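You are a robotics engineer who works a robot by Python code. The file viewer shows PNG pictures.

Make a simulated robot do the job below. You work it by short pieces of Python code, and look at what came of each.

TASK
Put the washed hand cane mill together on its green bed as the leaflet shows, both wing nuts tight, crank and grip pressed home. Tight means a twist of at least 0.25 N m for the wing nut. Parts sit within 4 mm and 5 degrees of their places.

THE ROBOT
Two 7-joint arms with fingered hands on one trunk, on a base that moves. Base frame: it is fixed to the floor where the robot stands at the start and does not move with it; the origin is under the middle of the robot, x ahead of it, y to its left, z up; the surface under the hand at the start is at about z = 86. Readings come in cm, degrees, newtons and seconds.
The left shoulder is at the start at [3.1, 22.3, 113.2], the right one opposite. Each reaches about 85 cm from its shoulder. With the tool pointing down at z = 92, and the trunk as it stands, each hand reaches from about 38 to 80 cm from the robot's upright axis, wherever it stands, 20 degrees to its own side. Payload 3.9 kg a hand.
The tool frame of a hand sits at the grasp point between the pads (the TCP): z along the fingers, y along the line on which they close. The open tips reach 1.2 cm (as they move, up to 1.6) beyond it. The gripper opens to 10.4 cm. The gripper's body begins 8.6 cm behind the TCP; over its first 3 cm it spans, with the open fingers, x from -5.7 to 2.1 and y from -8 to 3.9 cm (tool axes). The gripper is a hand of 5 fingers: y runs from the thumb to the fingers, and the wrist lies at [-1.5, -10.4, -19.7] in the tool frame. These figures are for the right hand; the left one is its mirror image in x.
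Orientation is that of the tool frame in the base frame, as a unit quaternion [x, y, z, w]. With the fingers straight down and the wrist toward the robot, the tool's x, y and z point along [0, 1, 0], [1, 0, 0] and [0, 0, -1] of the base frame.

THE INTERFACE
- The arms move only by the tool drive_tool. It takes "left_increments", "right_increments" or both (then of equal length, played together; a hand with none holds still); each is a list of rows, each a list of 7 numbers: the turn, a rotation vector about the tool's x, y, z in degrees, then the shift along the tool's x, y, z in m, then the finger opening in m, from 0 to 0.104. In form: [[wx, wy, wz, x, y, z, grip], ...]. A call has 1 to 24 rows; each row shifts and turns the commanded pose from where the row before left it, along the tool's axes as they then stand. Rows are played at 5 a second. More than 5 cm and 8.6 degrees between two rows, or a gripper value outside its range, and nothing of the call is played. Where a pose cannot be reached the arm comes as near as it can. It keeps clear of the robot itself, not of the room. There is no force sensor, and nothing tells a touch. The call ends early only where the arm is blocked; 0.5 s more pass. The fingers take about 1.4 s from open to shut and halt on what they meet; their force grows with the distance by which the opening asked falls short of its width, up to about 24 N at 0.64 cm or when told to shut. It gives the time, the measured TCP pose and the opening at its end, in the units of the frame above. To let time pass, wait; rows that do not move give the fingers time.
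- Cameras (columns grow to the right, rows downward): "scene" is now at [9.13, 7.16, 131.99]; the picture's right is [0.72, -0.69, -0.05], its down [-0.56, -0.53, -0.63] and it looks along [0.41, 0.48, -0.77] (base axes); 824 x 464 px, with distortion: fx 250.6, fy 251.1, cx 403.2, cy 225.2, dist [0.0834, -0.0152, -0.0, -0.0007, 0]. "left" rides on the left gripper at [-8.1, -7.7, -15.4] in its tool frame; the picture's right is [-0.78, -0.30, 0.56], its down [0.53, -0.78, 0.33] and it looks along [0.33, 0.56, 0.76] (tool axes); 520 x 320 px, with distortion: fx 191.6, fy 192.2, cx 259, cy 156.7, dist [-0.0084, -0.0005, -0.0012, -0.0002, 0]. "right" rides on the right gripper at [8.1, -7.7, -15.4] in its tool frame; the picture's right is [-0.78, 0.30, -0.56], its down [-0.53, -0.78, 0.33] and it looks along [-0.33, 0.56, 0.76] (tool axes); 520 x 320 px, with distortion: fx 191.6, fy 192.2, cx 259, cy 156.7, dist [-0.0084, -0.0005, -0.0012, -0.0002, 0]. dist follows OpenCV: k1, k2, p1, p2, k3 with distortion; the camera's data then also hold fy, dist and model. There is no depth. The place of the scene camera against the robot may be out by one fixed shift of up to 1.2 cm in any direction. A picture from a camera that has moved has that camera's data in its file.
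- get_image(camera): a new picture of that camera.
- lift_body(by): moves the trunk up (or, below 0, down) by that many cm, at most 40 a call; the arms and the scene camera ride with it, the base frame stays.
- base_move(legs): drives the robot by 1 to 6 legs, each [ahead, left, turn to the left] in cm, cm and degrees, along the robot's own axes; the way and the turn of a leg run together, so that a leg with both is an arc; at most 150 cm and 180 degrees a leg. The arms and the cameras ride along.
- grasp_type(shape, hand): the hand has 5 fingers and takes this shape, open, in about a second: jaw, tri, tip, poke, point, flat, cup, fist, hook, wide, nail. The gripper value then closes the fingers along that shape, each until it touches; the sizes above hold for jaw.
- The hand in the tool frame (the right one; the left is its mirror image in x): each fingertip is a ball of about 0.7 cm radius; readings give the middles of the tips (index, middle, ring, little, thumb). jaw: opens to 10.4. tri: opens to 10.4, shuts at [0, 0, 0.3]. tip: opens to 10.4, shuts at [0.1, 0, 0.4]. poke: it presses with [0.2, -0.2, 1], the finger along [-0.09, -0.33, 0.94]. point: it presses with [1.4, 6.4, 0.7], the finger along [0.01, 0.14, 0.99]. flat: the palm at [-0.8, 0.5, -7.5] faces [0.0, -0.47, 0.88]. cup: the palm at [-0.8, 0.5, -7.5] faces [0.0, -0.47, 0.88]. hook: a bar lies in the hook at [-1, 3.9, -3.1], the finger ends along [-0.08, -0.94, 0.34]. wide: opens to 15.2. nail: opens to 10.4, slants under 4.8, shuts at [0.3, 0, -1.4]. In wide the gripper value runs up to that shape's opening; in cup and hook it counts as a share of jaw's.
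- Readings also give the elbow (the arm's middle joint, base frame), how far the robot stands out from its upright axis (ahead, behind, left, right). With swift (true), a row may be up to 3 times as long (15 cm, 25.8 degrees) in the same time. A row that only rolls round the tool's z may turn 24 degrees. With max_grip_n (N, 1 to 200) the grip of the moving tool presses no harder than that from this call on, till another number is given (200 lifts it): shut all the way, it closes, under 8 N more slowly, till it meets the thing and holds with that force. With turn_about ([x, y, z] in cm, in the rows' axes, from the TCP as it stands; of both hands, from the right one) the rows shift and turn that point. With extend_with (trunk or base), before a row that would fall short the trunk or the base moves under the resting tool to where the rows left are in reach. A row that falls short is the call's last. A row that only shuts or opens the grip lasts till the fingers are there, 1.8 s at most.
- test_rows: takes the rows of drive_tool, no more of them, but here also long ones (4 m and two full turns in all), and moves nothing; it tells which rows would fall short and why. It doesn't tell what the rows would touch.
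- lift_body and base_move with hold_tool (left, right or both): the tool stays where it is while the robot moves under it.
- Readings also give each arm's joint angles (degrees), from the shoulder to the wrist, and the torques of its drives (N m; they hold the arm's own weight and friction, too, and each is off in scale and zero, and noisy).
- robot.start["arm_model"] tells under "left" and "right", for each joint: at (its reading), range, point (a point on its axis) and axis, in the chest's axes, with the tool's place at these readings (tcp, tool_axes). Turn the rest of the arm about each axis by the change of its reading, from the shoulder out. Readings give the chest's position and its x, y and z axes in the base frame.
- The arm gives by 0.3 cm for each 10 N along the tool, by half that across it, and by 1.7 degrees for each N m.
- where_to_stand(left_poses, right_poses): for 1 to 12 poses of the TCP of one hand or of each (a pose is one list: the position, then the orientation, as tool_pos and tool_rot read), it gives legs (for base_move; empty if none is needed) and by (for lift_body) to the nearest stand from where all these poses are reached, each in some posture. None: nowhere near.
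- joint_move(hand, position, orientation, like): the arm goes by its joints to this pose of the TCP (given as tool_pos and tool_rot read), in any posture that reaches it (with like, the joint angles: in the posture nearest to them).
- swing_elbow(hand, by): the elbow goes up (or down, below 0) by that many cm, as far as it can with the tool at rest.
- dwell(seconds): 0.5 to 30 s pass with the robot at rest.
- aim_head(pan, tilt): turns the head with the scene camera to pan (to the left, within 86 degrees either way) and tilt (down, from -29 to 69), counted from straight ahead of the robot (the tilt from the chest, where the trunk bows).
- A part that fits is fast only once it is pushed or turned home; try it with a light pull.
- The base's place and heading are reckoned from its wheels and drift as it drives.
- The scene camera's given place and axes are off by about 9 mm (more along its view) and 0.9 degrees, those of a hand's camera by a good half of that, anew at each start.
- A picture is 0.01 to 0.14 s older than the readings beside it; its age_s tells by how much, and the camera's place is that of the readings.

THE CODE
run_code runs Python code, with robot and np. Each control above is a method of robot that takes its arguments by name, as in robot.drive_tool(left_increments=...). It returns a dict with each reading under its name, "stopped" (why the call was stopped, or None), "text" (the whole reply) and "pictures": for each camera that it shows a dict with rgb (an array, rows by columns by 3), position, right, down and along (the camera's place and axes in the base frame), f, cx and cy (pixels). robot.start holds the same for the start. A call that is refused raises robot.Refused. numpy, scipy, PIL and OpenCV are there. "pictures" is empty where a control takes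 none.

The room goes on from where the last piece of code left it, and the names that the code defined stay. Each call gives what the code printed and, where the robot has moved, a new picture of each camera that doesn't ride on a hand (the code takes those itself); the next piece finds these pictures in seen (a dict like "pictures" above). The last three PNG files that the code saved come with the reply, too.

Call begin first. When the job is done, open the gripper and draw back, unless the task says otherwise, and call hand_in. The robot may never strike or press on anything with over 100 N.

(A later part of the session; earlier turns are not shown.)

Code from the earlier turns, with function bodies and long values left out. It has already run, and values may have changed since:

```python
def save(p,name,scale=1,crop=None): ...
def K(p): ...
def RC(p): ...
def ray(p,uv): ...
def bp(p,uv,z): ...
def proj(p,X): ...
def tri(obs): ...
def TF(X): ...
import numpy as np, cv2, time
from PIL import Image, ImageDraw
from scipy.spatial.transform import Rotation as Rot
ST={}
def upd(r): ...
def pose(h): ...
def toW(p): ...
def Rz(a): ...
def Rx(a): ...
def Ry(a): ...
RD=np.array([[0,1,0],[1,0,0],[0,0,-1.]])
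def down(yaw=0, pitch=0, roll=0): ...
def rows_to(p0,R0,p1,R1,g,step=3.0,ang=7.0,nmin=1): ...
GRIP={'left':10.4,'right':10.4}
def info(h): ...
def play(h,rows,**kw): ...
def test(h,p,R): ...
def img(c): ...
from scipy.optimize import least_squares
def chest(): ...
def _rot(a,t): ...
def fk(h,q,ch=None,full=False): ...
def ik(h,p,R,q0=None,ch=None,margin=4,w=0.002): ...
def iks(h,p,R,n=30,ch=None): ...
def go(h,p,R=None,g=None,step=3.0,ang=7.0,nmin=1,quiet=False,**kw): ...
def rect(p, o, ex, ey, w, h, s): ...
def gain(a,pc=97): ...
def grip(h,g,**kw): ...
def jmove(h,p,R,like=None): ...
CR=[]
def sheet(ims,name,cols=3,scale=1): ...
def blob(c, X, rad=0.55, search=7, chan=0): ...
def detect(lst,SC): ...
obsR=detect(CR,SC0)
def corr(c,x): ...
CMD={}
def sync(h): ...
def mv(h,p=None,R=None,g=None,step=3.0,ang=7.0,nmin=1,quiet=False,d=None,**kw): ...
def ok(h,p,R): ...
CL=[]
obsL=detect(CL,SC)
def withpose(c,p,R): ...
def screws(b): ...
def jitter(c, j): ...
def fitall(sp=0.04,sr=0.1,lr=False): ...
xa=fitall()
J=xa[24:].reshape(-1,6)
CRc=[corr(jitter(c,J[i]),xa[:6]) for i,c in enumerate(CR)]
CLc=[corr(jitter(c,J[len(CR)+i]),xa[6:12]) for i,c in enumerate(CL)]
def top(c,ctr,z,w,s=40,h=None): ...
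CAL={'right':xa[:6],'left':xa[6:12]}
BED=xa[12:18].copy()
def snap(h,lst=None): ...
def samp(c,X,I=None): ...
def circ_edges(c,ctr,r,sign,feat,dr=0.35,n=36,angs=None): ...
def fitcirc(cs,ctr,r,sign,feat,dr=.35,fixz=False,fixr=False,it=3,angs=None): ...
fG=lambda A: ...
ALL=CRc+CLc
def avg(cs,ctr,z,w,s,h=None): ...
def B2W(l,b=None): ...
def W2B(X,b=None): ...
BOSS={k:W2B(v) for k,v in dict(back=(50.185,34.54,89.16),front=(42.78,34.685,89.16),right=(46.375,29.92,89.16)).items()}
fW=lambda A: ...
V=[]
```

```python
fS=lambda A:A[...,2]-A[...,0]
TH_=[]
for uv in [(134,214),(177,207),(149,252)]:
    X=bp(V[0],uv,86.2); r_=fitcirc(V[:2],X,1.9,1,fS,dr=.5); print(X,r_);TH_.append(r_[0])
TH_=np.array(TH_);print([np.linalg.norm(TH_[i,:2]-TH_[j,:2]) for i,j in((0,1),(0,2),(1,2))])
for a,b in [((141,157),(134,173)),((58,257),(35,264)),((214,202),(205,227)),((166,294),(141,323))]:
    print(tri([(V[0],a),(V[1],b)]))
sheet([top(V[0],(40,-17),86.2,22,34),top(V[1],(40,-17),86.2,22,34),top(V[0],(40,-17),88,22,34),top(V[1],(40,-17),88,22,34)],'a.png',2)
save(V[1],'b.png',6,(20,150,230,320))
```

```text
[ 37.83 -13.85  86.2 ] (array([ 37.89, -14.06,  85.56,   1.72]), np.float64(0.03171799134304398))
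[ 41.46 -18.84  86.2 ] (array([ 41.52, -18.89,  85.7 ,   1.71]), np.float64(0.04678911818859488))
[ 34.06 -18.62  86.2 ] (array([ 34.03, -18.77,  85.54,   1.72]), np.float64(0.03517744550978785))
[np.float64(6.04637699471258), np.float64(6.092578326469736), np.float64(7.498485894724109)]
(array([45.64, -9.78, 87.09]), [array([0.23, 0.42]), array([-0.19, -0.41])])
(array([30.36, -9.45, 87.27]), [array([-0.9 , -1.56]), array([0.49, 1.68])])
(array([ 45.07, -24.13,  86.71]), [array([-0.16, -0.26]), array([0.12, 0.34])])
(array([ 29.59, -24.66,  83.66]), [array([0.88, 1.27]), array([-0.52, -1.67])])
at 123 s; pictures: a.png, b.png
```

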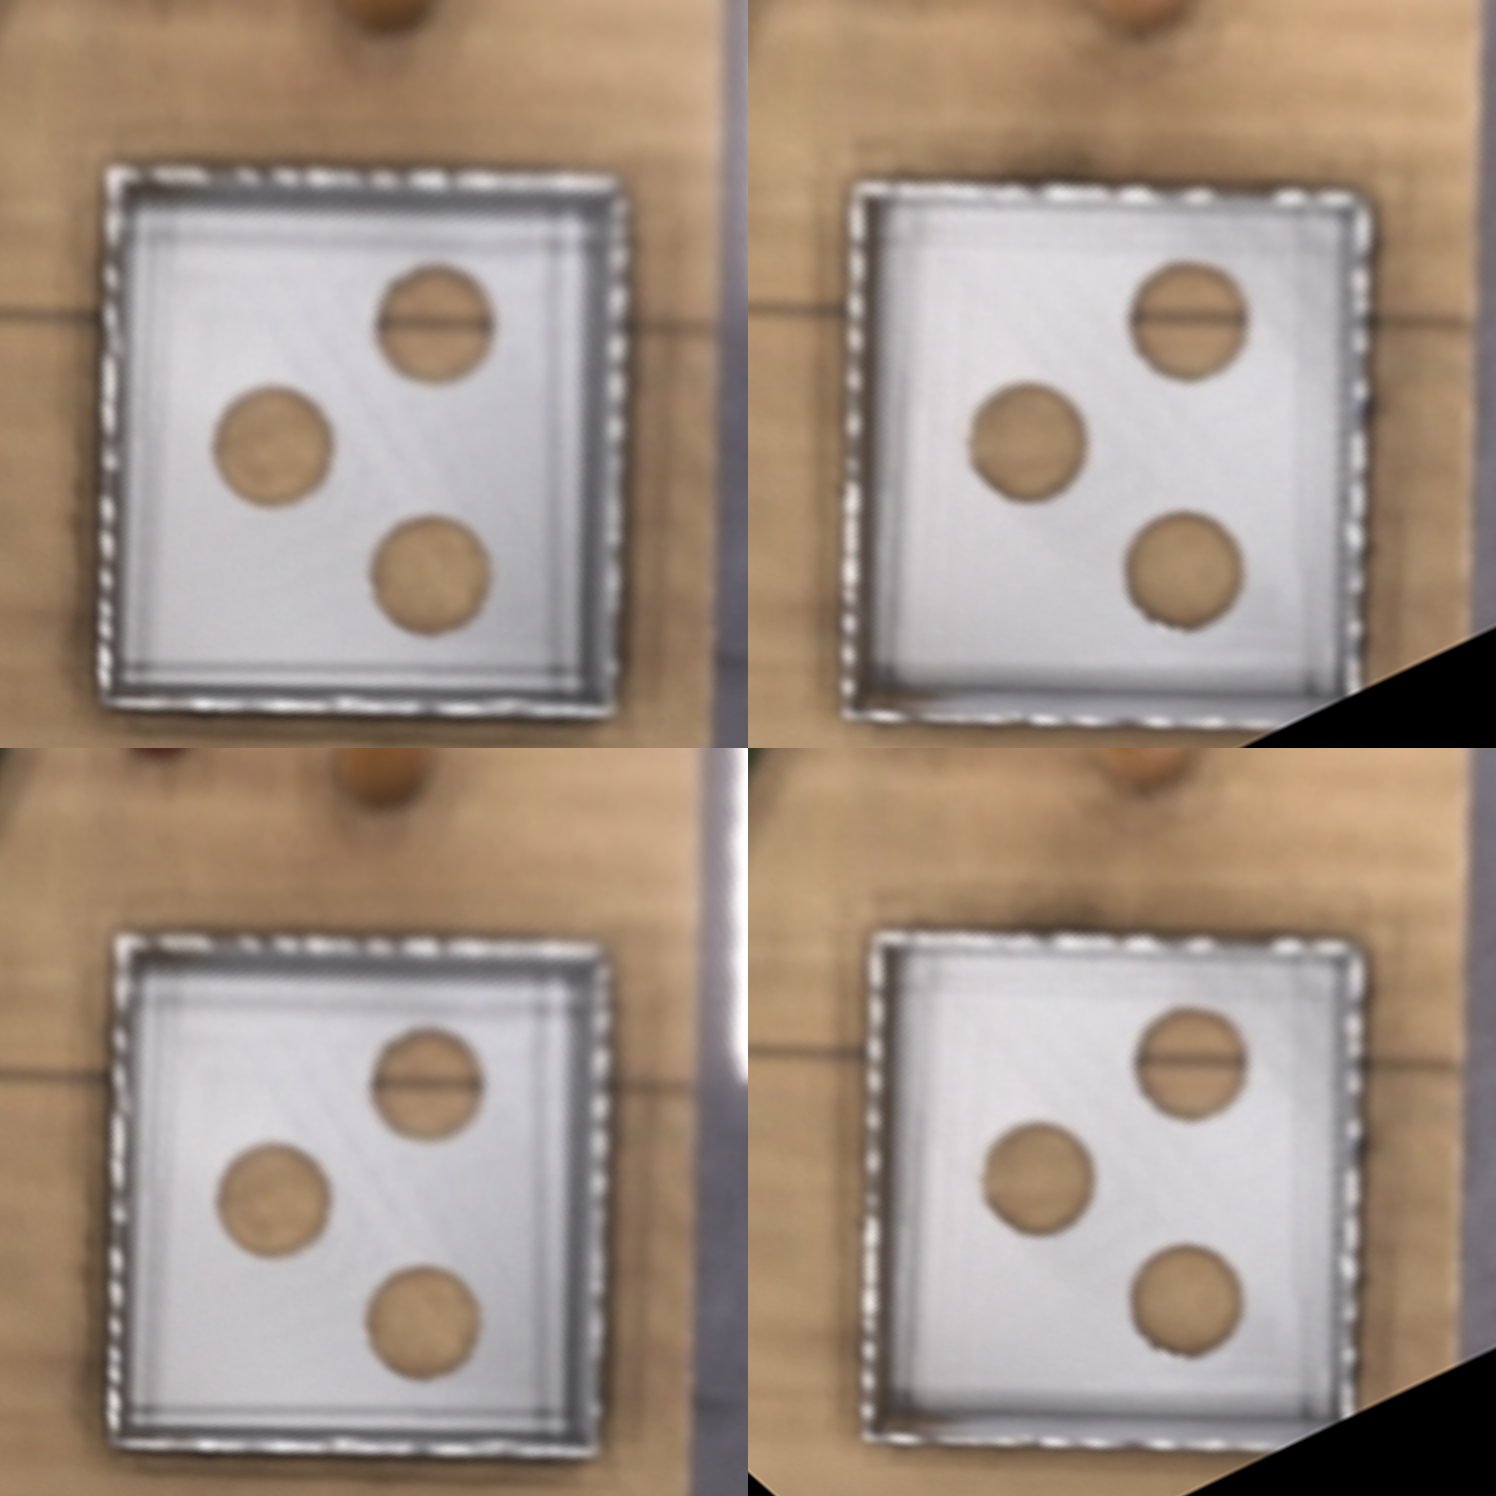

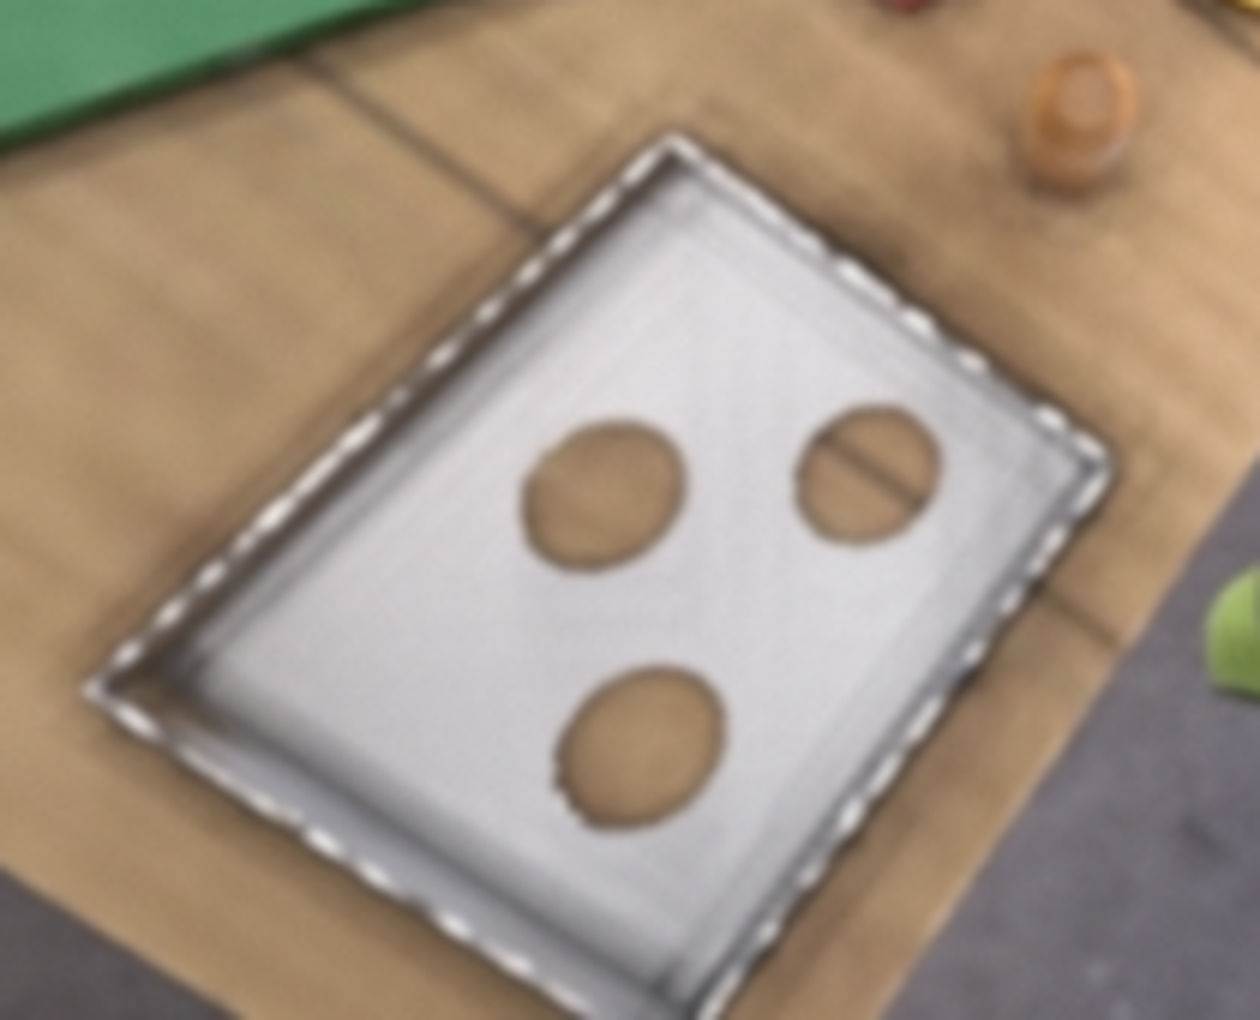

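```python
for yaw in (180,150,120,90,-90,-120,-150):
    o=iks('right',[30.4,-16.7,87.5],down(yaw),25)
    o=[x for x in o if x[2][2]>105 and x[1][0]>0]
    print(yaw,[(round(a),q.round(0).tolist(),el.round(0).tolist()) for a,q,el in o[:3]])
def testpath(h,wps):
    p0,R0=CMD[h];rows=[]
    for p,R in wps:
        rows+=rows_to(p0,R0,p,R,GRIP[h],step=15,ang=25);p0,R0=np.array(p,float),R
    t=robot.test_rows(**{h+'_increments':rows})['text'];print(len(rows),t.split('\n')[0][:330]);return 'every row' in t
testpath('right',[([36,-17,100],down(0)),([32,-17,100],down(90)),([30.4,-17,100],down(179)),([30.4,-17,87.5],down(179))])
testpath('right',[([36,-17,100],down(0)),([32,-17,100],down(-90)),([30.4,-17,100],down(-179)),([30.4,-17,87.5],down(-179))])
```

```text
180 [(25, [86.0, 2.0, 122.0, 77.0, 48.0, 72.0, -61.0], [33.0, 10.0, 123.0]), (14, [58.0, -4.0, 80.0, 77.0, -92.0, -101.0, 107.0], [29.0, 13.0, 109.0]), (9, [54.0, -3.0, 74.0, 77.0, -87.0, -106.0, 107.0], [28.0, 12.0, 107.0])]
150 [(19, [76.0, 6.0, 107.0, 68.0, -109.0, -96.0, 136.0], [32.0, 7.0, 118.0]), (16, [79.0, 69.0, -112.0, 68.0, 115.0, -92.0, -156.0], [14.0, -18.0, 123.0]), (12, [70.0, 5.0, 98.0, 68.0, -99.0, -103.0, 134.0], [31.0, 7.0, 115.0])]
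120 [(30, [76.0, 74.0, -109.0, 66.0, 128.0, -85.0, -139.0], [12.0, -19.0, 123.0]), (18, [34.0, 71.0, -48.0, 66.0, -72.0, 97.0, 48.0], [9.0, -18.0, 117.0]), (14, [27.0, 68.0, -35.0, 66.0, 102.0, -101.0, -131.0], [8.0, -18.0, 115.0])]
90 [(38, [22.0, 79.0, -44.0, 72.0, -56.0, 77.0, 67.0], [5.0, -20.0, 120.0]), (36, [17.0, 78.0, -37.0, 72.0, 121.0, -79.0, -112.0], [5.0, -20.0, 119.0]), (33, [10.0, 75.0, -26.0, 72.0, 117.0, -82.0, -111.0], [4.0, -19.0, 117.0])]
-90 [(26, [22.0, 80.0, -53.0, 112.0, 38.0, -89.0, 130.0], [5.0, -20.0, 120.0]), (15, [93.0, 79.0, -132.0, 112.0, -135.0, 81.0, -40.0], [9.0, -20.0, 125.0]), (9, [99.0, 78.0, -138.0, 112.0, -134.0, 80.0, -39.0], [9.0, -20.0, 126.0])]
-120 [(20, [70.0, 75.0, -102.0, 102.0, -120.0, 95.0, -25.0], [11.0, -19.0, 122.0]), (4, [102.0, -0.0, 143.0, 102.0, 3.0, 16.0, -76.0], [33.0, 11.0, 132.0]), (4, [15.0, 66.0, -32.0, 102.0, 41.0, -111.0, 142.0], [6.0, -17.0, 113.0])]
-150 [(15, [86.0, -8.0, 120.0, 89.0, 50.0, 52.0, -87.0], [33.0, 15.0, 123.0]), (14, [65.0, 70.0, -92.0, 89.0, -104.0, 101.0, -8.0], [13.0, -18.0, 121.0]), (10, [53.0, -13.0, 76.0, 89.0, -90.0, -86.0, 80.0], [27.0, 18.0, 107.0])]
11 every row is in reach
11 every row is in reach
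at 123 s; pictures: scene
```

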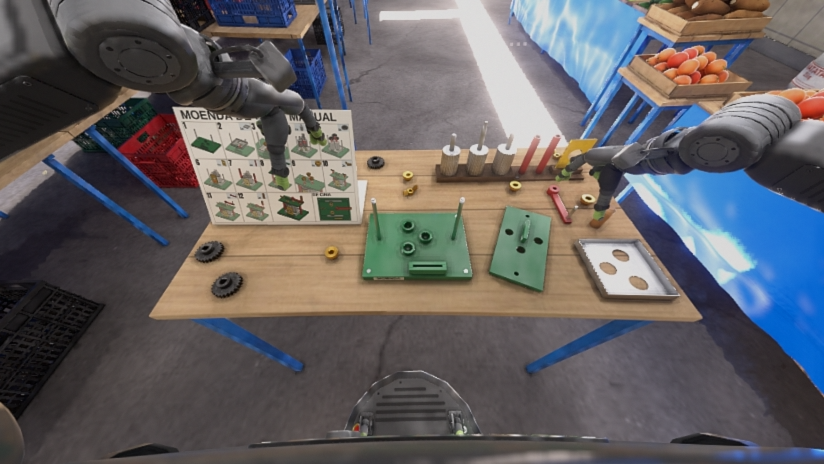

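```python
mv('right',[38,-15,102],down(10),g=3.0)
mv('right',[33,-17,100],down(90)); snap('right',V)
mv('right',[31,-17,100],down(135)); snap('right',V)
mv('right',[30.4,-16.7,97],down(179)); snap('right',V)
sheet(V[-3:],'r.png')
for X in TH_: print(fitcirc(V[:2]+V[-3:],X[:3],1.75,1,fS,dr=.5))
```

```text
right p=[ 37.99 -14.84 102.04] yaw,pitch,roll=[ 9.9 -0.1  0.5] g=2.91 q=[64.6, 98.7, -75.9, 106.0, 92.7, -41.5, -2.9] elbow=[ -1. -20. 128.] err [-0.01  0.16  0.04] [ 0.4  0.2 -0.1]
right p=[ 32.94 -17.02  99.92] yaw,pitch,roll=[90.2  0.3  0.2] g=2.91 q=[66.5, 84.9, -76.8, 74.5, 127.3, -88.1, -104.7] elbow=[  6. -20. 125.] err [-0.06 -0.02 -0.08] [0.3 0.2 0.2]
right p=[ 30.99 -17.08  99.96] yaw,pitch,roll=[134.8   0.5  -0.1] g=2.91 q=[71.7, 77.2, -79.5, 72.9, 113.4, -109.8, -136.6] elbow=[  9. -19. 124.] err [-0.01 -0.08 -0.04] [ 0.4  0.3 -0.2]
right p=[ 30.25 -16.88  96.99] yaw,pitch,roll=[179.    0.3  -0.2] g=2.91 q=[70.6, 73.7, -83.2, 83.0, 93.3, -114.1, -168.4] elbow=[ 12. -19. 124.] err [-0.15 -0.18 -0.01] [ 0.2  0.3 -0. ]
(array([ 37.92, -14.04,  85.84,   1.73]), np.float64(0.04352165086913007))
(array([ 41.51, -18.85,  85.93,   1.71]), np.float64(0.059093121657906145))
(array([ 34.1 , -18.72,  85.95,   1.72]), np.float64(0.04888653722550218))
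at 133 s; pictures: scene, r.png
```

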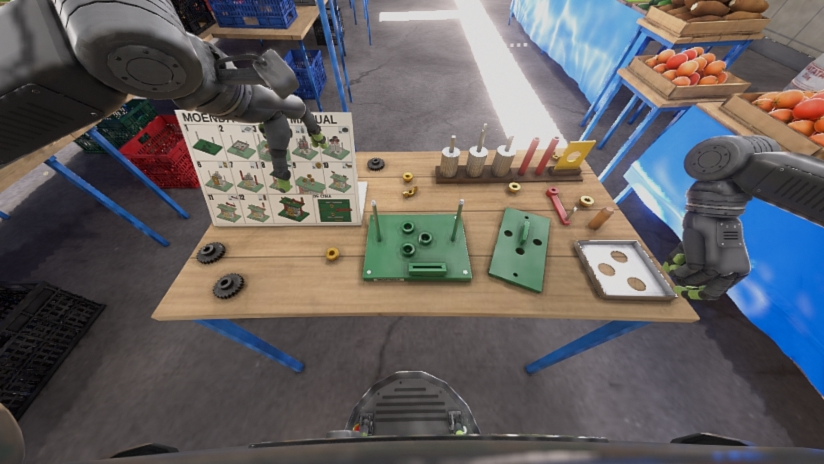

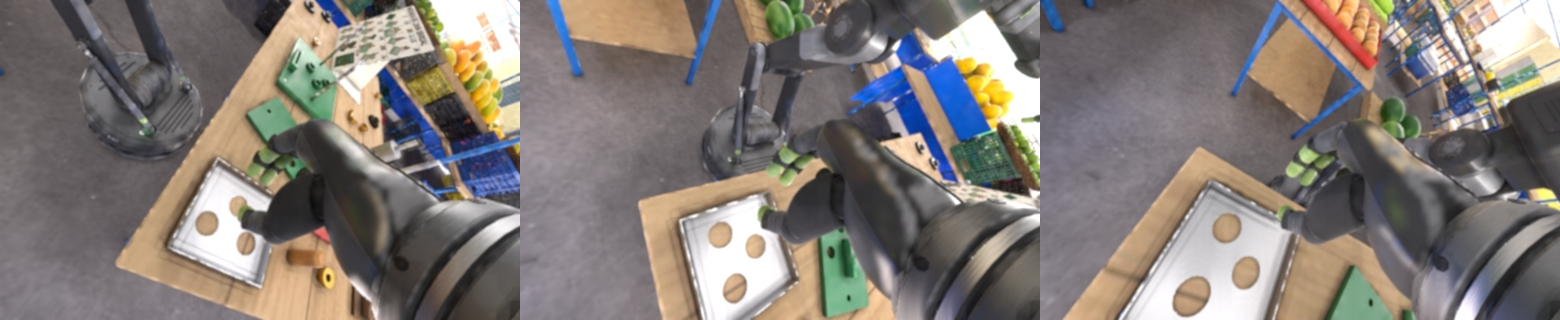

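```python
def line_pts(c,A,B,feat,w=0.6,n=25,mode='ridge',sign=1):
    A=np.array(A,float);B=np.array(B,float);t=(B-A)/np.linalg.norm(B-A);nn=np.array([-t[1],t[0],0]);nn/=np.linalg.norm(nn)
    ss=np.linspace(-w,w,41);X=(A+np.linspace(0,1,n)[:,None]*(B-A))[:,None,:]+ss[None,:,None]*nn
    v=samp(c,X,feat(c['rgb'].astype('f')).astype('f'))
    from scipy.ndimage import gaussian_filter1d as gf
    g=-gf(v,3,axis=1,order=2) if mode=='ridge' else sign*gf(v,1.5,axis=1,order=1)
    k=np.argmax(g,1);return np.array([X[i,k[i]] for i in range(n) if 1<k[i]<39])
TV=V[:2]+V[-3:]
def fitline(cs,A,B,feat,**kw):
    A=np.array(A,float);B=np.array(B,float)
    for it in range(2):
        t=(B-A)/np.linalg.norm(B-A);nn=np.array([-t[1],t[0],0]);Ln=np.linalg.norm(B-A)
        E=[(c['position'],line_pts(c,A,B,feat,**kw)) for c in cs];E=[e for e in E if len(e[1])]
        def res(y):
            o=[]
            for p,Q in E:
                d=Q-p;Q2=p+d*((y[2]-p[2])/d[:,2])[:,None];s_=(Q2-A)@t/Ln
                o.append((Q2-A)@nn-(y[0]*(1-s_)+y[1]*s_))
            return np.concatenate(o)
        f=least_squares(res,[0,0,A[2]],loss='cauchy',f_scale=.06);A=A+nn*f.x[0];B=B+nn*f.x[1];A[2]=B[2]=f.x[2]
    return A,B,np.median(np.abs(f.fun))
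print('front',fitline(TV,(30.4,-11,87.4),(30.2,-23,87.4),fW))
print('back',fitline(TV,(45.4,-11,87.4),(45.2,-23,87.4),fW))
print('left',fitline(TV,(31.5,-9.5,87.4),(44,-9.7,87.4),fW))
print('right',fitline(TV,(31.5,-23.8,87.4),(44,-24,87.4),fW))
sheet([top(c,(38,-17),87.4,20,25) for c in TV],'a.png')
```

```text
front (array([ 30.55, -11.  ,  87.7 ]), array([ 30.3, -23. ,  87.7]), np.float64(0.034364749453375545))
back (array([ 45.38, -11.  ,  87.71]), array([ 45.12, -23.  ,  87.71]), np.float64(0.03417156827407066))
left (array([31.5 , -9.33, 87.8 ]), array([44.  , -9.57, 87.8 ]), np.float64(0.05887581296632759))
right (array([ 31.5 , -23.55,  87.8 ]), array([ 44.  , -23.76,  87.8 ]), np.float64(0.034604360255081484))
at 133 s; pictures: a.png
```

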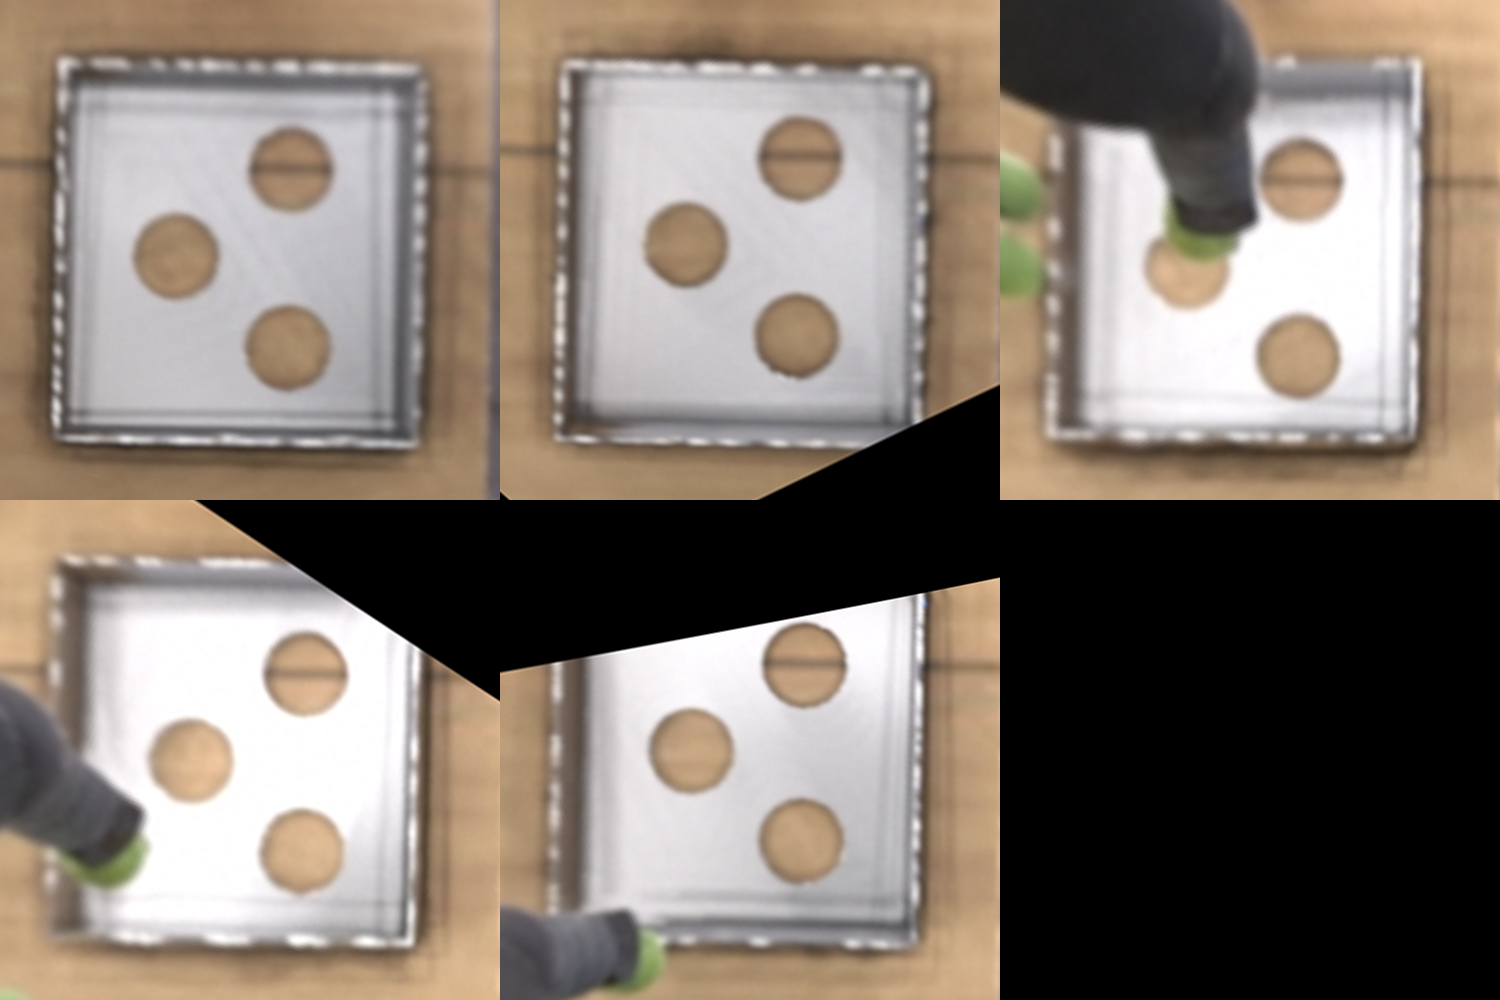

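```python
def mvc(h,p=None,R=None,tol=0.07,**kw):
    # move in free air, then correct the bias of the commanded pose once
    q=kw.pop('quiet',False)
    r=mv(h,p,R,quiet=True,**kw)
    pc,Rc=CMD[h];p1,R1=pose(h)
    if not q: print(info(h),'err',np.round(p1-pc,2),np.round(Rot.from_matrix(R1@Rc.T).as_rotvec(degrees=True),1))
    return r
def view(c,X,name=None,half=60,scale=6):
    u,v=proj(c,np.array(X,float));a=Image.fromarray(c['rgb']).crop((int(u)-half,int(v)-half,int(u)+half,int(v)+half)).resize((int(2*half*scale),)*2,Image.BICUBIC)
    a=np.array(a)
    if name: save(a,name)
    return a
mv('right',[30.5,-16.4,91],down(178.8),g=2.2)
mv('right',[30.5,-16.4,87.4],down(178.8),step=1.2)
c=snap('right'); save(c,'r.png',2.5); print(ST['right_fingertips'],ST['right_joint torques'])
```

```text
right p=[ 30.47 -16.36  91.02] yaw,pitch,roll=[178.8   0.4  -0.1] g=2.11 q=[64.3, 70.1, -84.8, 78.7, 91.8, -106.5, -169.8] elbow=[ 13. -18. 121.] err [-0.03  0.04  0.02] [ 0.2  0.4 -0. ]
right p=[ 30.53 -16.31  87.43] yaw,pitch,roll=[178.8   0.4  -0.1] g=2.16 q=[60.7, 67.4, -85.5, 74.8, 90.9, -102.2, -171.2] elbow=[ 13. -17. 120.] err [0.03 0.09 0.03] [ 0.2  0.4 -0. ]
[[0.87, 1.81, 0.4], [-0.89, 1.77, 0.43], [-2.51, -0.78, -5.52], [-3.67, -0.85, -6.13], [0.05, -1.75, 0.25]] [7.47, 6.24, 4.09, 0.52, 0.01, -0.4, -0.01]
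at 136 s; pictures: scene, r.png
```

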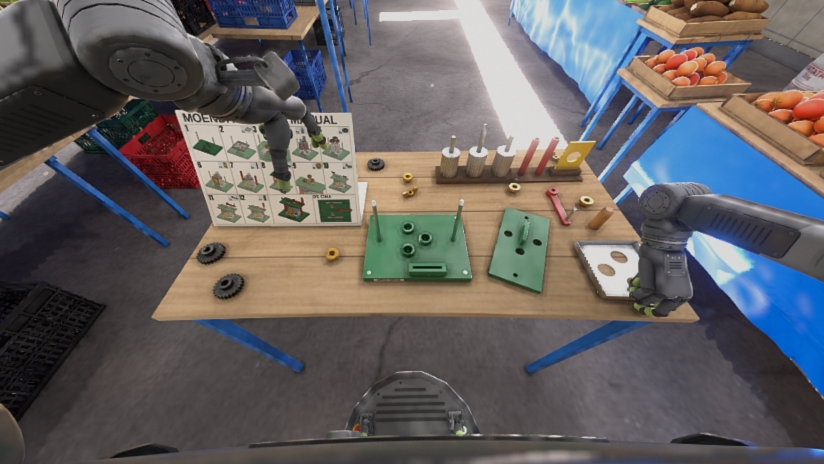

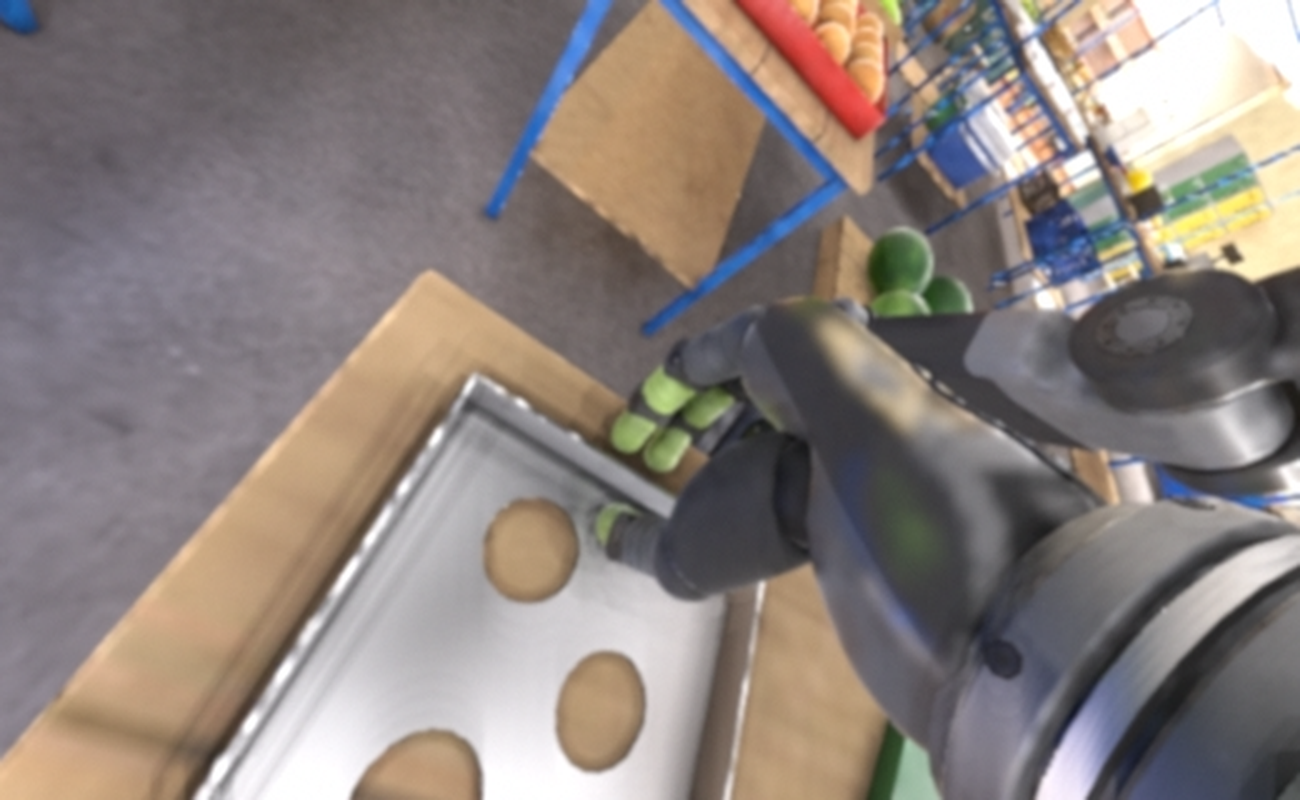

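```python
def st(h): print(info(h),'tips',ST[h+'_fingertips'],'tq',ST[h+'_joint torques'])
mv('right',[30.5,-16.4,87.25])
grip('right',0); st('right'); c0=snap('right')
mv('right',d=[0,0,3],step=0.6); st('right'); c1=snap('right')
sheet([c0,c1],'r.png',2,1.5)
```

```text
right p=[ 30.53 -16.25  87.39] yaw,pitch,roll=[178.8   0.3  -0.2] g=2.27 q=[60.6, 67.5, -85.4, 75.0, 90.8, -101.9, -171.1] elbow=[ 13. -17. 120.] err [0.03 0.15 0.14] [ 0.2  0.3 -0. ]
right p=[ 30.5  -16.35  87.37] yaw,pitch,roll=[178.8   0.4  -0.1] g=0.01 q=[60.6, 67.4, -85.4, 74.8, 90.8, -102.0, -171.2] elbow=[ 13. -17. 120.] tips [[1.01, 0.51, 0.35], [-1.12, 0.44, 0.24], [-2.43, -0.72, -5.76], [-3.58, -0.8, -6.39], [0.05, -0.54, 0.13]] tq [6.97, 4.93, 3.81, 0.2, 0.12, -0.36, -0.07]
right p=[ 30.51 -16.56  90.34] yaw,pitch,roll=[178.8   0.5  -0.3] g=0.01 q=[62.9, 69.5, -83.9, 77.6, 91.3, -106.0, -170.2] elbow=[ 13. -17. 121.] err [ 0.01 -0.16  0.09] [ 0.3  0.5 -0. ]
right p=[ 30.51 -16.56  90.34] yaw,pitch,roll=[178.8   0.5  -0.3] g=0.01 q=[62.9, 69.5, -83.9, 77.6, 91.3, -106.0, -170.2] elbow=[ 13. -17. 121.] tips [[0.96, 0.4, 0.41], [-0.8, 0.46, 0.34], [-2.48, -0.48, -6.61], [-3.63, -0.58, -6.91], [0.04, -0.6, 0.35]] tq [8.23, 5.75, 4.69, 0.26, 0.15, -0.67, 0.08]
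at 139 s; pictures: scene, r.png
```

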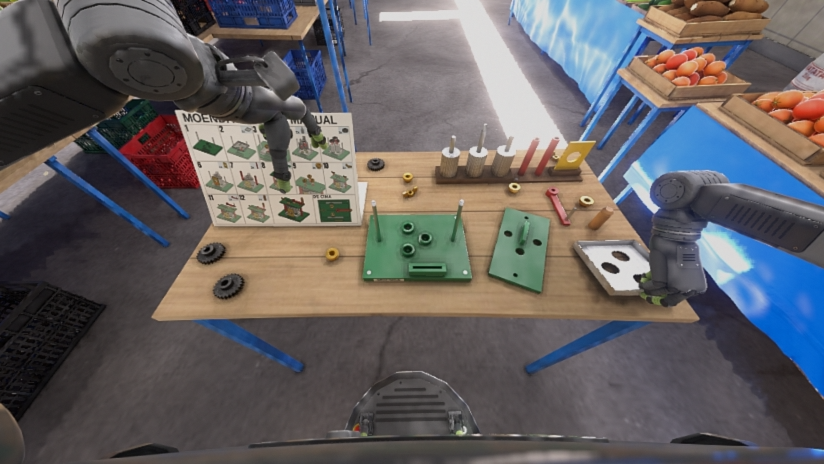

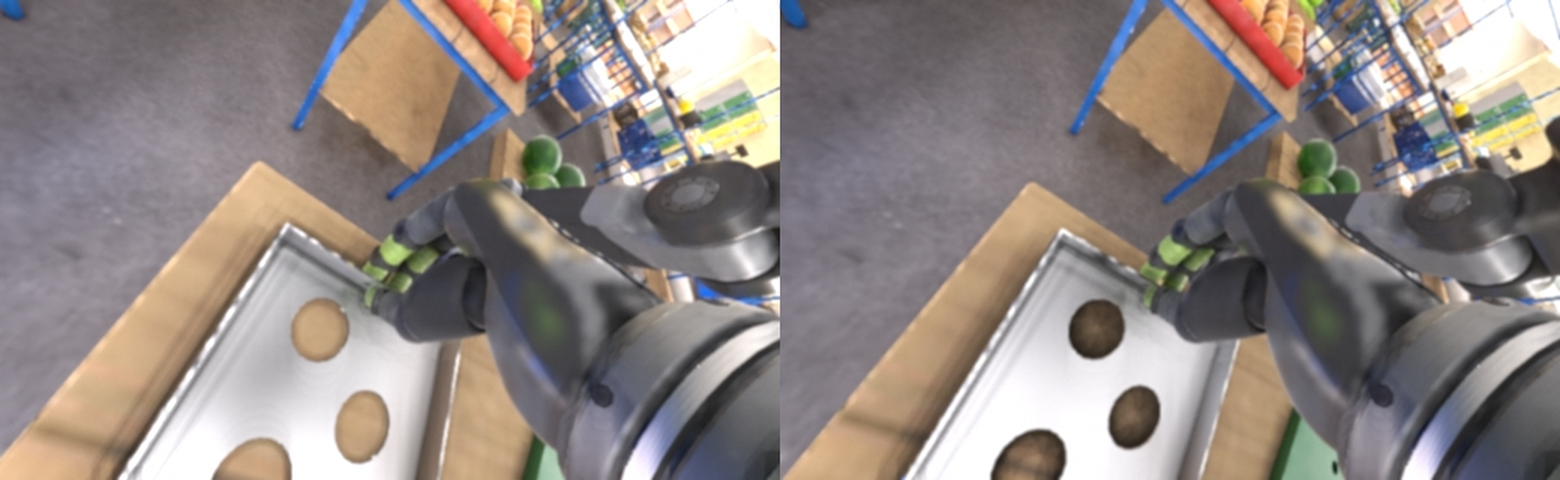

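```python
mv('right',d=[0,0,4],step=0.8); c2=snap('right'); st('right')
# tray model in its own frame (as it lay): origin = middle of the rim, z=0 floor top
TRC=np.array([37.84,-16.55,85.95]);TRR=Rz(-1.1)
THL=(np.array([[37.92,-14.04,85.95],[41.51,-18.85,85.95],[34.1,-18.72,85.95]])-TRC)@TRR;print(THL)
def edges_generic(c,P,N,feat,sign,w=0.4,ridge=False):
    from scipy.ndimage import gaussian_filter1d as gf
    ss=np.linspace(-w,w,33);X=P[:,None,:]+ss[None,:,None]*N[:,None,:]
    uv=proj(c,X.reshape(-1,3)).reshape(len(P),-1,2);H,W=c['rgb'].shape[:2]
    ins=((uv[...,0]>1)&(uv[...,0]<W-2)&(uv[...,1]>1)&(uv[...,1]<H-2)).all(1)
    v=samp(c,X,feat(c['rgb'].astype('f')).astype('f'))
    g=-gf(v,3,axis=1,order=2) if ridge else (np.abs(gf(v,1.5,axis=1,order=1)) if sign==0 else sign*gf(v,1.5,axis=1,order=1))
    k=np.argmax(g,1);gm=g.max(1);good=ins&(k>1)&(k<31)
    if good.any(): good&=gm>0.35*np.median(gm[good])
    return good,uv[np.arange(len(P)),k]
def circ(ctr,r,n=30,a0=0,a1=360):
    a=np.radians(a0+(a1-a0)*(np.arange(n)+.5)/n);D=np.c_[np.cos(a),np.sin(a),0*a];return np.array(ctr)+r*D,D
def seg(A,B,N,n=15):
    return np.array(A)+np.linspace(0,1,n)[:,None]*(np.array(B,float)-A),np.tile(np.array(N,float),(n,1))
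def fitpose(cs,model,t0,R0,ws=(0.7,0.4,0.3),prior=(1,1,1,10,10,10)):
    # model: list of (P,N,feat,sign,ridge) in the part's frame
    t=np.array(t0,float);R=R0.copy();x=np.zeros(6)
    def T(x): return np.array(t0)+x[:3],Rot.from_rotvec(x[3:],degrees=True).as_matrix()@R0
    for w in ws:
        t,R=T(x);E=[]
        for c in cs:
            for P_,N_,feat,sign,ridge in model:
                Pw=P_@R.T+t;Nw=N_@R.T
                good,uv=edges_generic(c,Pw,Nw,feat,sign,w,ridge)
                if good.sum()<2:continue
                Tg=np.cross(Nw,R[:,2]) if abs(N_[0,2])<.5 else None
                a=proj(c,Pw[good]);tg=proj(c,Pw[good]+.05*(N_.tan[good]@R.T if hasattr(N_,'tan') else Tg[good]))-a
                tg/=np.linalg.norm(tg,axis=1)[:,None];E.append((c,P_[good],uv[good],np.c_[-tg[:,1],tg[:,0]]))
        def res(x):
            t,R=T(x);return np.r_[np.concatenate([((proj(c,P_@R.T+t)-uv)*n).sum(1) for c,P_,uv,n in E]),.5*x/np.array(prior)]
        f=least_squares(res,x,loss='cauchy',f_scale=.5);x=f.x
    t,R=T(x);return t,R,(len(f.fun)-6,np.median(np.abs(f.fun[:-6])).round(2))
def eul(R): 
    e=Rot.from_matrix(R).as_euler('ZYX',degrees=True);return np.round(e,1)
def overlay(c,pts,scale=3,crop=None,col=(255,0,0)):
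    im=Image.fromarray(c['rgb']).resize((int(c['rgb'].shape[1]*scale),int(c['rgb'].shape[0]*scale)),Image.BICUBIC);d=ImageDraw.Draw(im)
    for u,v in (proj(c,np.array(pts,float).reshape(-1,3))+.5)*scale: d.ellipse([u-1.2,v-1.2,u+1.2,v+1.2],fill=col)
    if crop: im=im.crop([int(x*scale) for x in crop])
    return np.array(im)
fB=lambda A:A[...,2]
TRM=[(*circ(h,1.73),fB,1,False) for h in THL]+[(*seg((-7.42,s*7.1,1.75),(7.42,s*7.1,1.75),(0,1,0),25),fW,1,True) for s in(1,-1)]+[(*seg((s*7.42,-7.1,1.75),(s*7.42,7.1,1.75),(1,0,0),25),fW,1,True) for s in(1,-1)]
def mpts(M,t,R): return np.concatenate([m[0] for m in M])@R.T+t
t,R,e=fitpose([c0],TRM,TRC,TRR);print(t,eul(R),e)
def held(h,t,R,c):
    return c['tR'].T@(t-c['tp']),c['tR'].T@R
tl,Rl=held('right',t,R,c0)
for c in(c1,c2):
    t,R,e=fitpose([c],TRM,c['tp']+c['tR']@tl,c['tR']@Rl,ws=(1,.7,.5,.3));print(t,eul(R),e);tl,Rl=held('right',t,R,c);print(tl)
save(overlay(c2,mpts(TRM,t,R)),'r.png')
```

```text
right p=[ 30.43 -16.44  94.23] yaw,pitch,roll=[178.8   0.4  -0.1] g=0.01 q=[69.5, 72.4, -86.0, 81.7, 93.4, -110.2, -168.6] elbow=[ 12. -19. 123.] err [-0.07 -0.04 -0.02] [ 0.2  0.4 -0. ]
right p=[ 30.43 -16.44  94.23] yaw,pitch,roll=[178.8   0.4  -0.1] g=0.01 q=[69.5, 72.4, -86.0, 81.7, 93.4, -110.2, -168.6] elbow=[ 12. -19. 123.] tips [[0.97, 0.37, 0.24], [-0.68, 0.53, 0.39], [-2.48, -0.48, -6.61], [-3.63, -0.58, -6.91], [0.04, -0.6, 0.35]] tq [7.55, 4.22, 5.49, -0.3, 0.08, -0.6, -0.07]
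[[ 0.03  2.51  0.  ]
 [ 3.71 -2.23  0.  ]
 [-3.7  -2.24  0.  ]]
[ 37.69 -16.56  85.95] [-1.4 -0.6  0.6] (117, np.float64(0.51))
[ 37.57 -16.5   87.6 ] [ 0.5 10.9  0.1] (123, np.float64(0.25))
[-0.2  -7.08  2.68]
[ 37.45 -16.46  91.3 ] [ 0.6 14.2 -2. ] (122, np.float64(0.25))
[-0.12 -7.04  2.89]
at 141 s; pictures: scene, r.png
```

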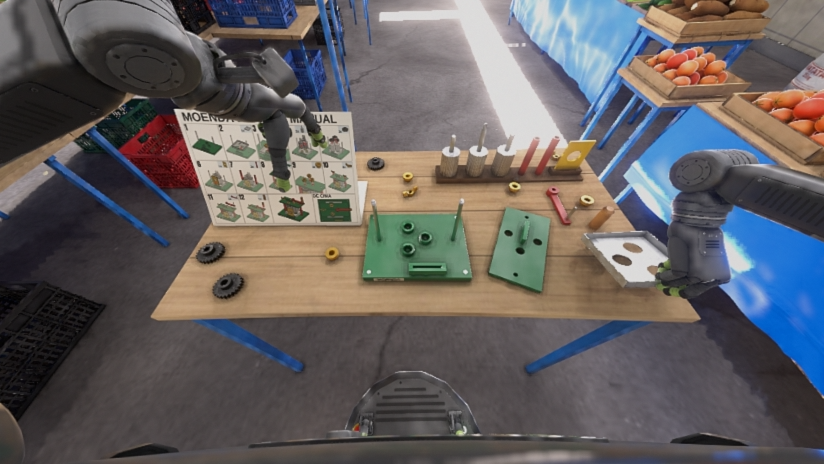

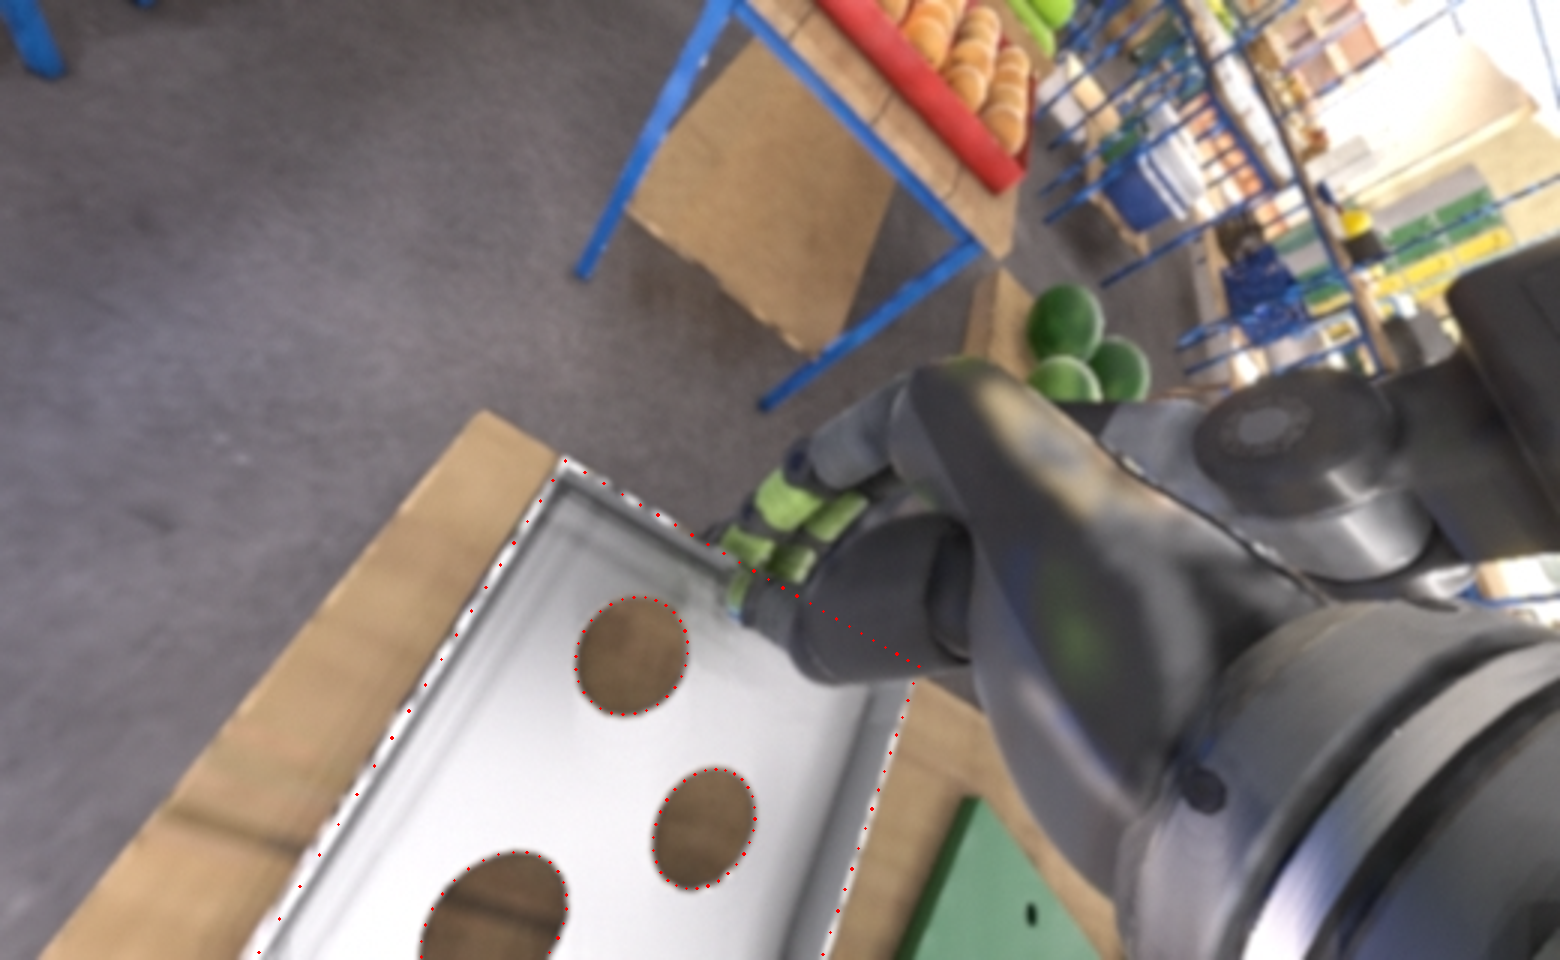

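```python
def trk(M,h='right',ws=(.8,.5,.3),cs=None):
    global tl,Rl
    c=snap(h)
    t,R,e=fitpose([c]+(cs or []),M,c['tp']+c['tR']@tl,c['tR']@Rl,ws=ws);tl,Rl=held(h,t,R,c)
    print('part',t,eul(R),e,'in hand',tl,eul(RD@Rl));return c,t,R
mv('right',[32,-16,99],down(165),step=1.5,ang=4);trk(TRM)
mv('right',[35,-10,101],down(120,-6),step=1.5,ang=5);trk(TRM)
mv('right',[43,-6,102],down(60,-12),step=1.5,ang=5);trk(TRM)
mv('right',[50,-6,102],down(0,-14),step=1.5,ang=5);c,t,R=trk(TRM)
save(overlay(c,mpts(TRM,t,R),2),'r.png')
```

```text
right p=[ 32.07 -16.22  98.96] yaw,pitch,roll=[165.    0.4  -0.3] g=0.01 q=[75.5, 71.8, -85.0, 76.9, 101.2, -115.4, -157.7] elbow=[ 13. -18. 124.] err [ 0.07 -0.22 -0.04] [0.4 0.3 0. ]
part [ 38.88 -17.85  95.94] [-13.6  12.9  -1.2] (119, np.float64(0.34)) in hand [-0.18 -7.02  2.98] [-178.7   12.5   -1.5]
right p=[ 34.98 -10.03 101.03] yaw,pitch,roll=[120.1  -5.4   0.1] g=0.01 q=[73.6, 76.1, -78.4, 84.5, 115.7, -97.1, -111.1] elbow=[ 10. -19. 124.] err [-0.02 -0.03  0.03] [0.5 0.3 0.1]
part [ 38.82 -16.22  98.74] [-58.6   7.3  -1.6] (120, np.float64(0.32)) in hand [-0.22 -7.03  2.97] [-178.7   12.7   -1.4]
right p=[ 42.84  -6.04 102.02] yaw,pitch,roll=[ 60.4 -12.2   0.3] g=0.01 q=[74.9, 73.9, -77.2, 90.3, 103.9, -71.0, -47.3] elbow=[ 12. -19. 125.] err [-0.16 -0.04  0.02] [-0.   0.4  0.3]
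part [ 39.16 -12.59 100.66] [-120.3    1.4   -0.3] (122, np.float64(0.33)) in hand [-0.05 -7.05  2.92] [179.4  13.6  -0.1]
right p=[ 49.87  -6.06 101.88] yaw,pitch,roll=[ -0.1 -14.3  -0.1] g=0.01 q=[76.8, 66.0, -78.7, 88.0, 75.7, -68.2, 23.7] elbow=[ 16. -17. 124.] err [-0.13 -0.06 -0.12] [-0.1  0.3 -0. ]
part [ 42.46  -5.95 100.68] [-179.7   -0.8    0.7] (125, np.float64(0.52)) in hand [ 0.11 -6.88  3.  ] [-179.6   13.5    0.7]
at 151 s; pictures: scene, r.png
```

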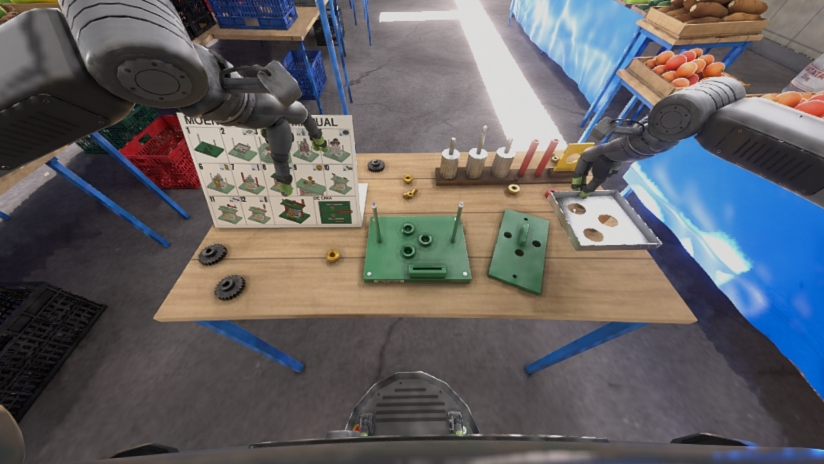

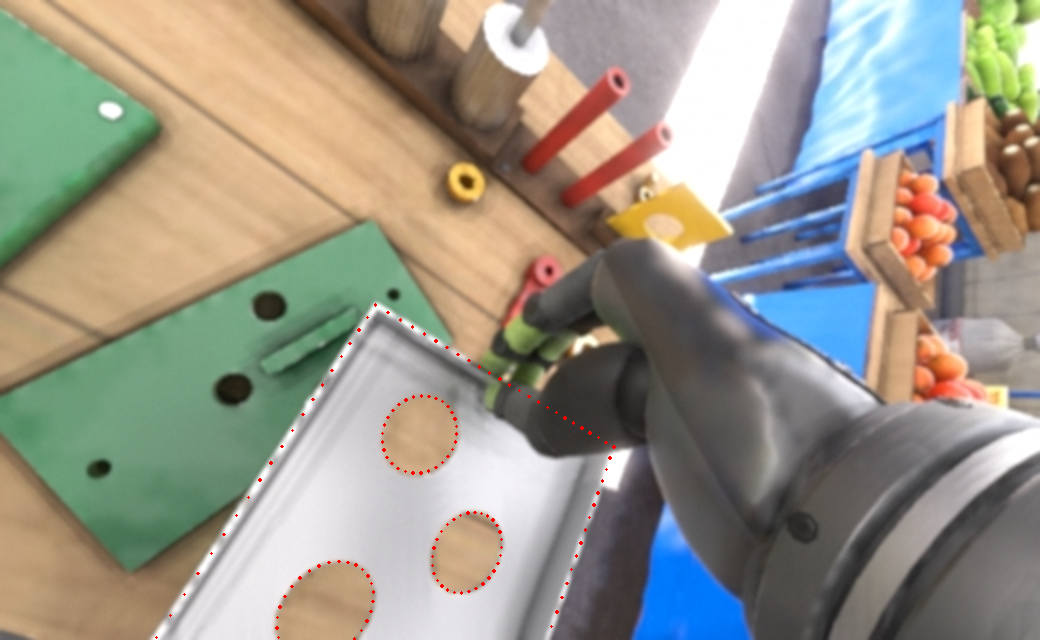

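```python
# target pose of the tray from boss centres
Bw=np.array([B2W(BOSS[k]) for k in('right','front','back')])
def rigid2(A,B):
    a=A[:,:2]-A[:,:2].mean(0);b=B[:,:2]-B[:,:2].mean(0)
    an=np.degrees(np.arctan2((a[:,0]*b[:,1]-a[:,1]*b[:,0]).sum(),(a*b).sum()));R=Rz(an);t=B.mean(0)-R@A.mean(0);return t,R,an,(A@R.T+t-B)
tT,RT,an,e=rigid2(THL,Bw);print(tT,an,e)
def tool_for(t,R):
    Rt=R@Rl.T;return t-Rt@tl,Rt
print(tool_for(np.r_[tT[:2],107],RT)[0])
mv('right',[52,-2,109],down(0,-14),step=2)
mv('right',*tool_for(np.r_[tT[:2],107.5],RT),step=2)
trk(TRM)
mv('right',*tool_for(np.r_[tT[:2],96],RT),step=1.5)
cl=snap('left');c,t,R=trk(TRM)
sheet([overlay(c,mpts(TRM,t,R),2),overlay(cl,mpts(TRM,t,R),2)],'r.png',1)
```

```text
[46.45 32.39 89.16] 178.85096342119417 [[-0.01 -0.03  0.  ]
 [ 0.    0.01  0.  ]
 [ 0.01  0.02  0.  ]]
[ 53.84  32.07 108.31]
right p=[ 51.9   -2.13 108.99] yaw,pitch,roll=[ -0.  -14.3  -0.2] g=0.01 q=[85.6, 59.9, -75.8, 86.6, 76.9, -79.9, 26.4] elbow=[ 19. -15. 125.] err [-0.1  -0.13 -0.01] [-0.2  0.3  0. ]
right p=[ 53.86  31.97 108.8 ] yaw,pitch,roll=[ -1.6 -13.8   0.6] g=0.01 q=[88.9, 17.4, -80.4, 80.2, 66.7, -87.9, 63.3] elbow=[ 33.   5. 126.] err [ 0.02 -0.1  -0.01] [-0.   0.3 -0.2]
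part [ 46.33  32.98 107.38] [172.3   1.1   2.7] (133, np.float64(0.37)) in hand [ 0.77 -6.99  3.19] [173.9  14.9   1.9]
right p=[54.02 32.07 97.23] yaw,pitch,roll=[  5.7 -14.8   3.6] g=0.01 q=[77.7, 18.7, -84.0, 78.1, 61.5, -74.0, 57.5] elbow=[ 32.   4. 120.] err [-0.04 -0.11 -0.05] [ 0.   0.2 -0. ]
part [46.17 32.66 95.96] [179.    3.8  -1.9] (102, np.float64(1.8)) in hand [ 1.16 -7.17  3.28] [174.2  18.9   0.1]
at 160 s; pictures: scene, r.png
```

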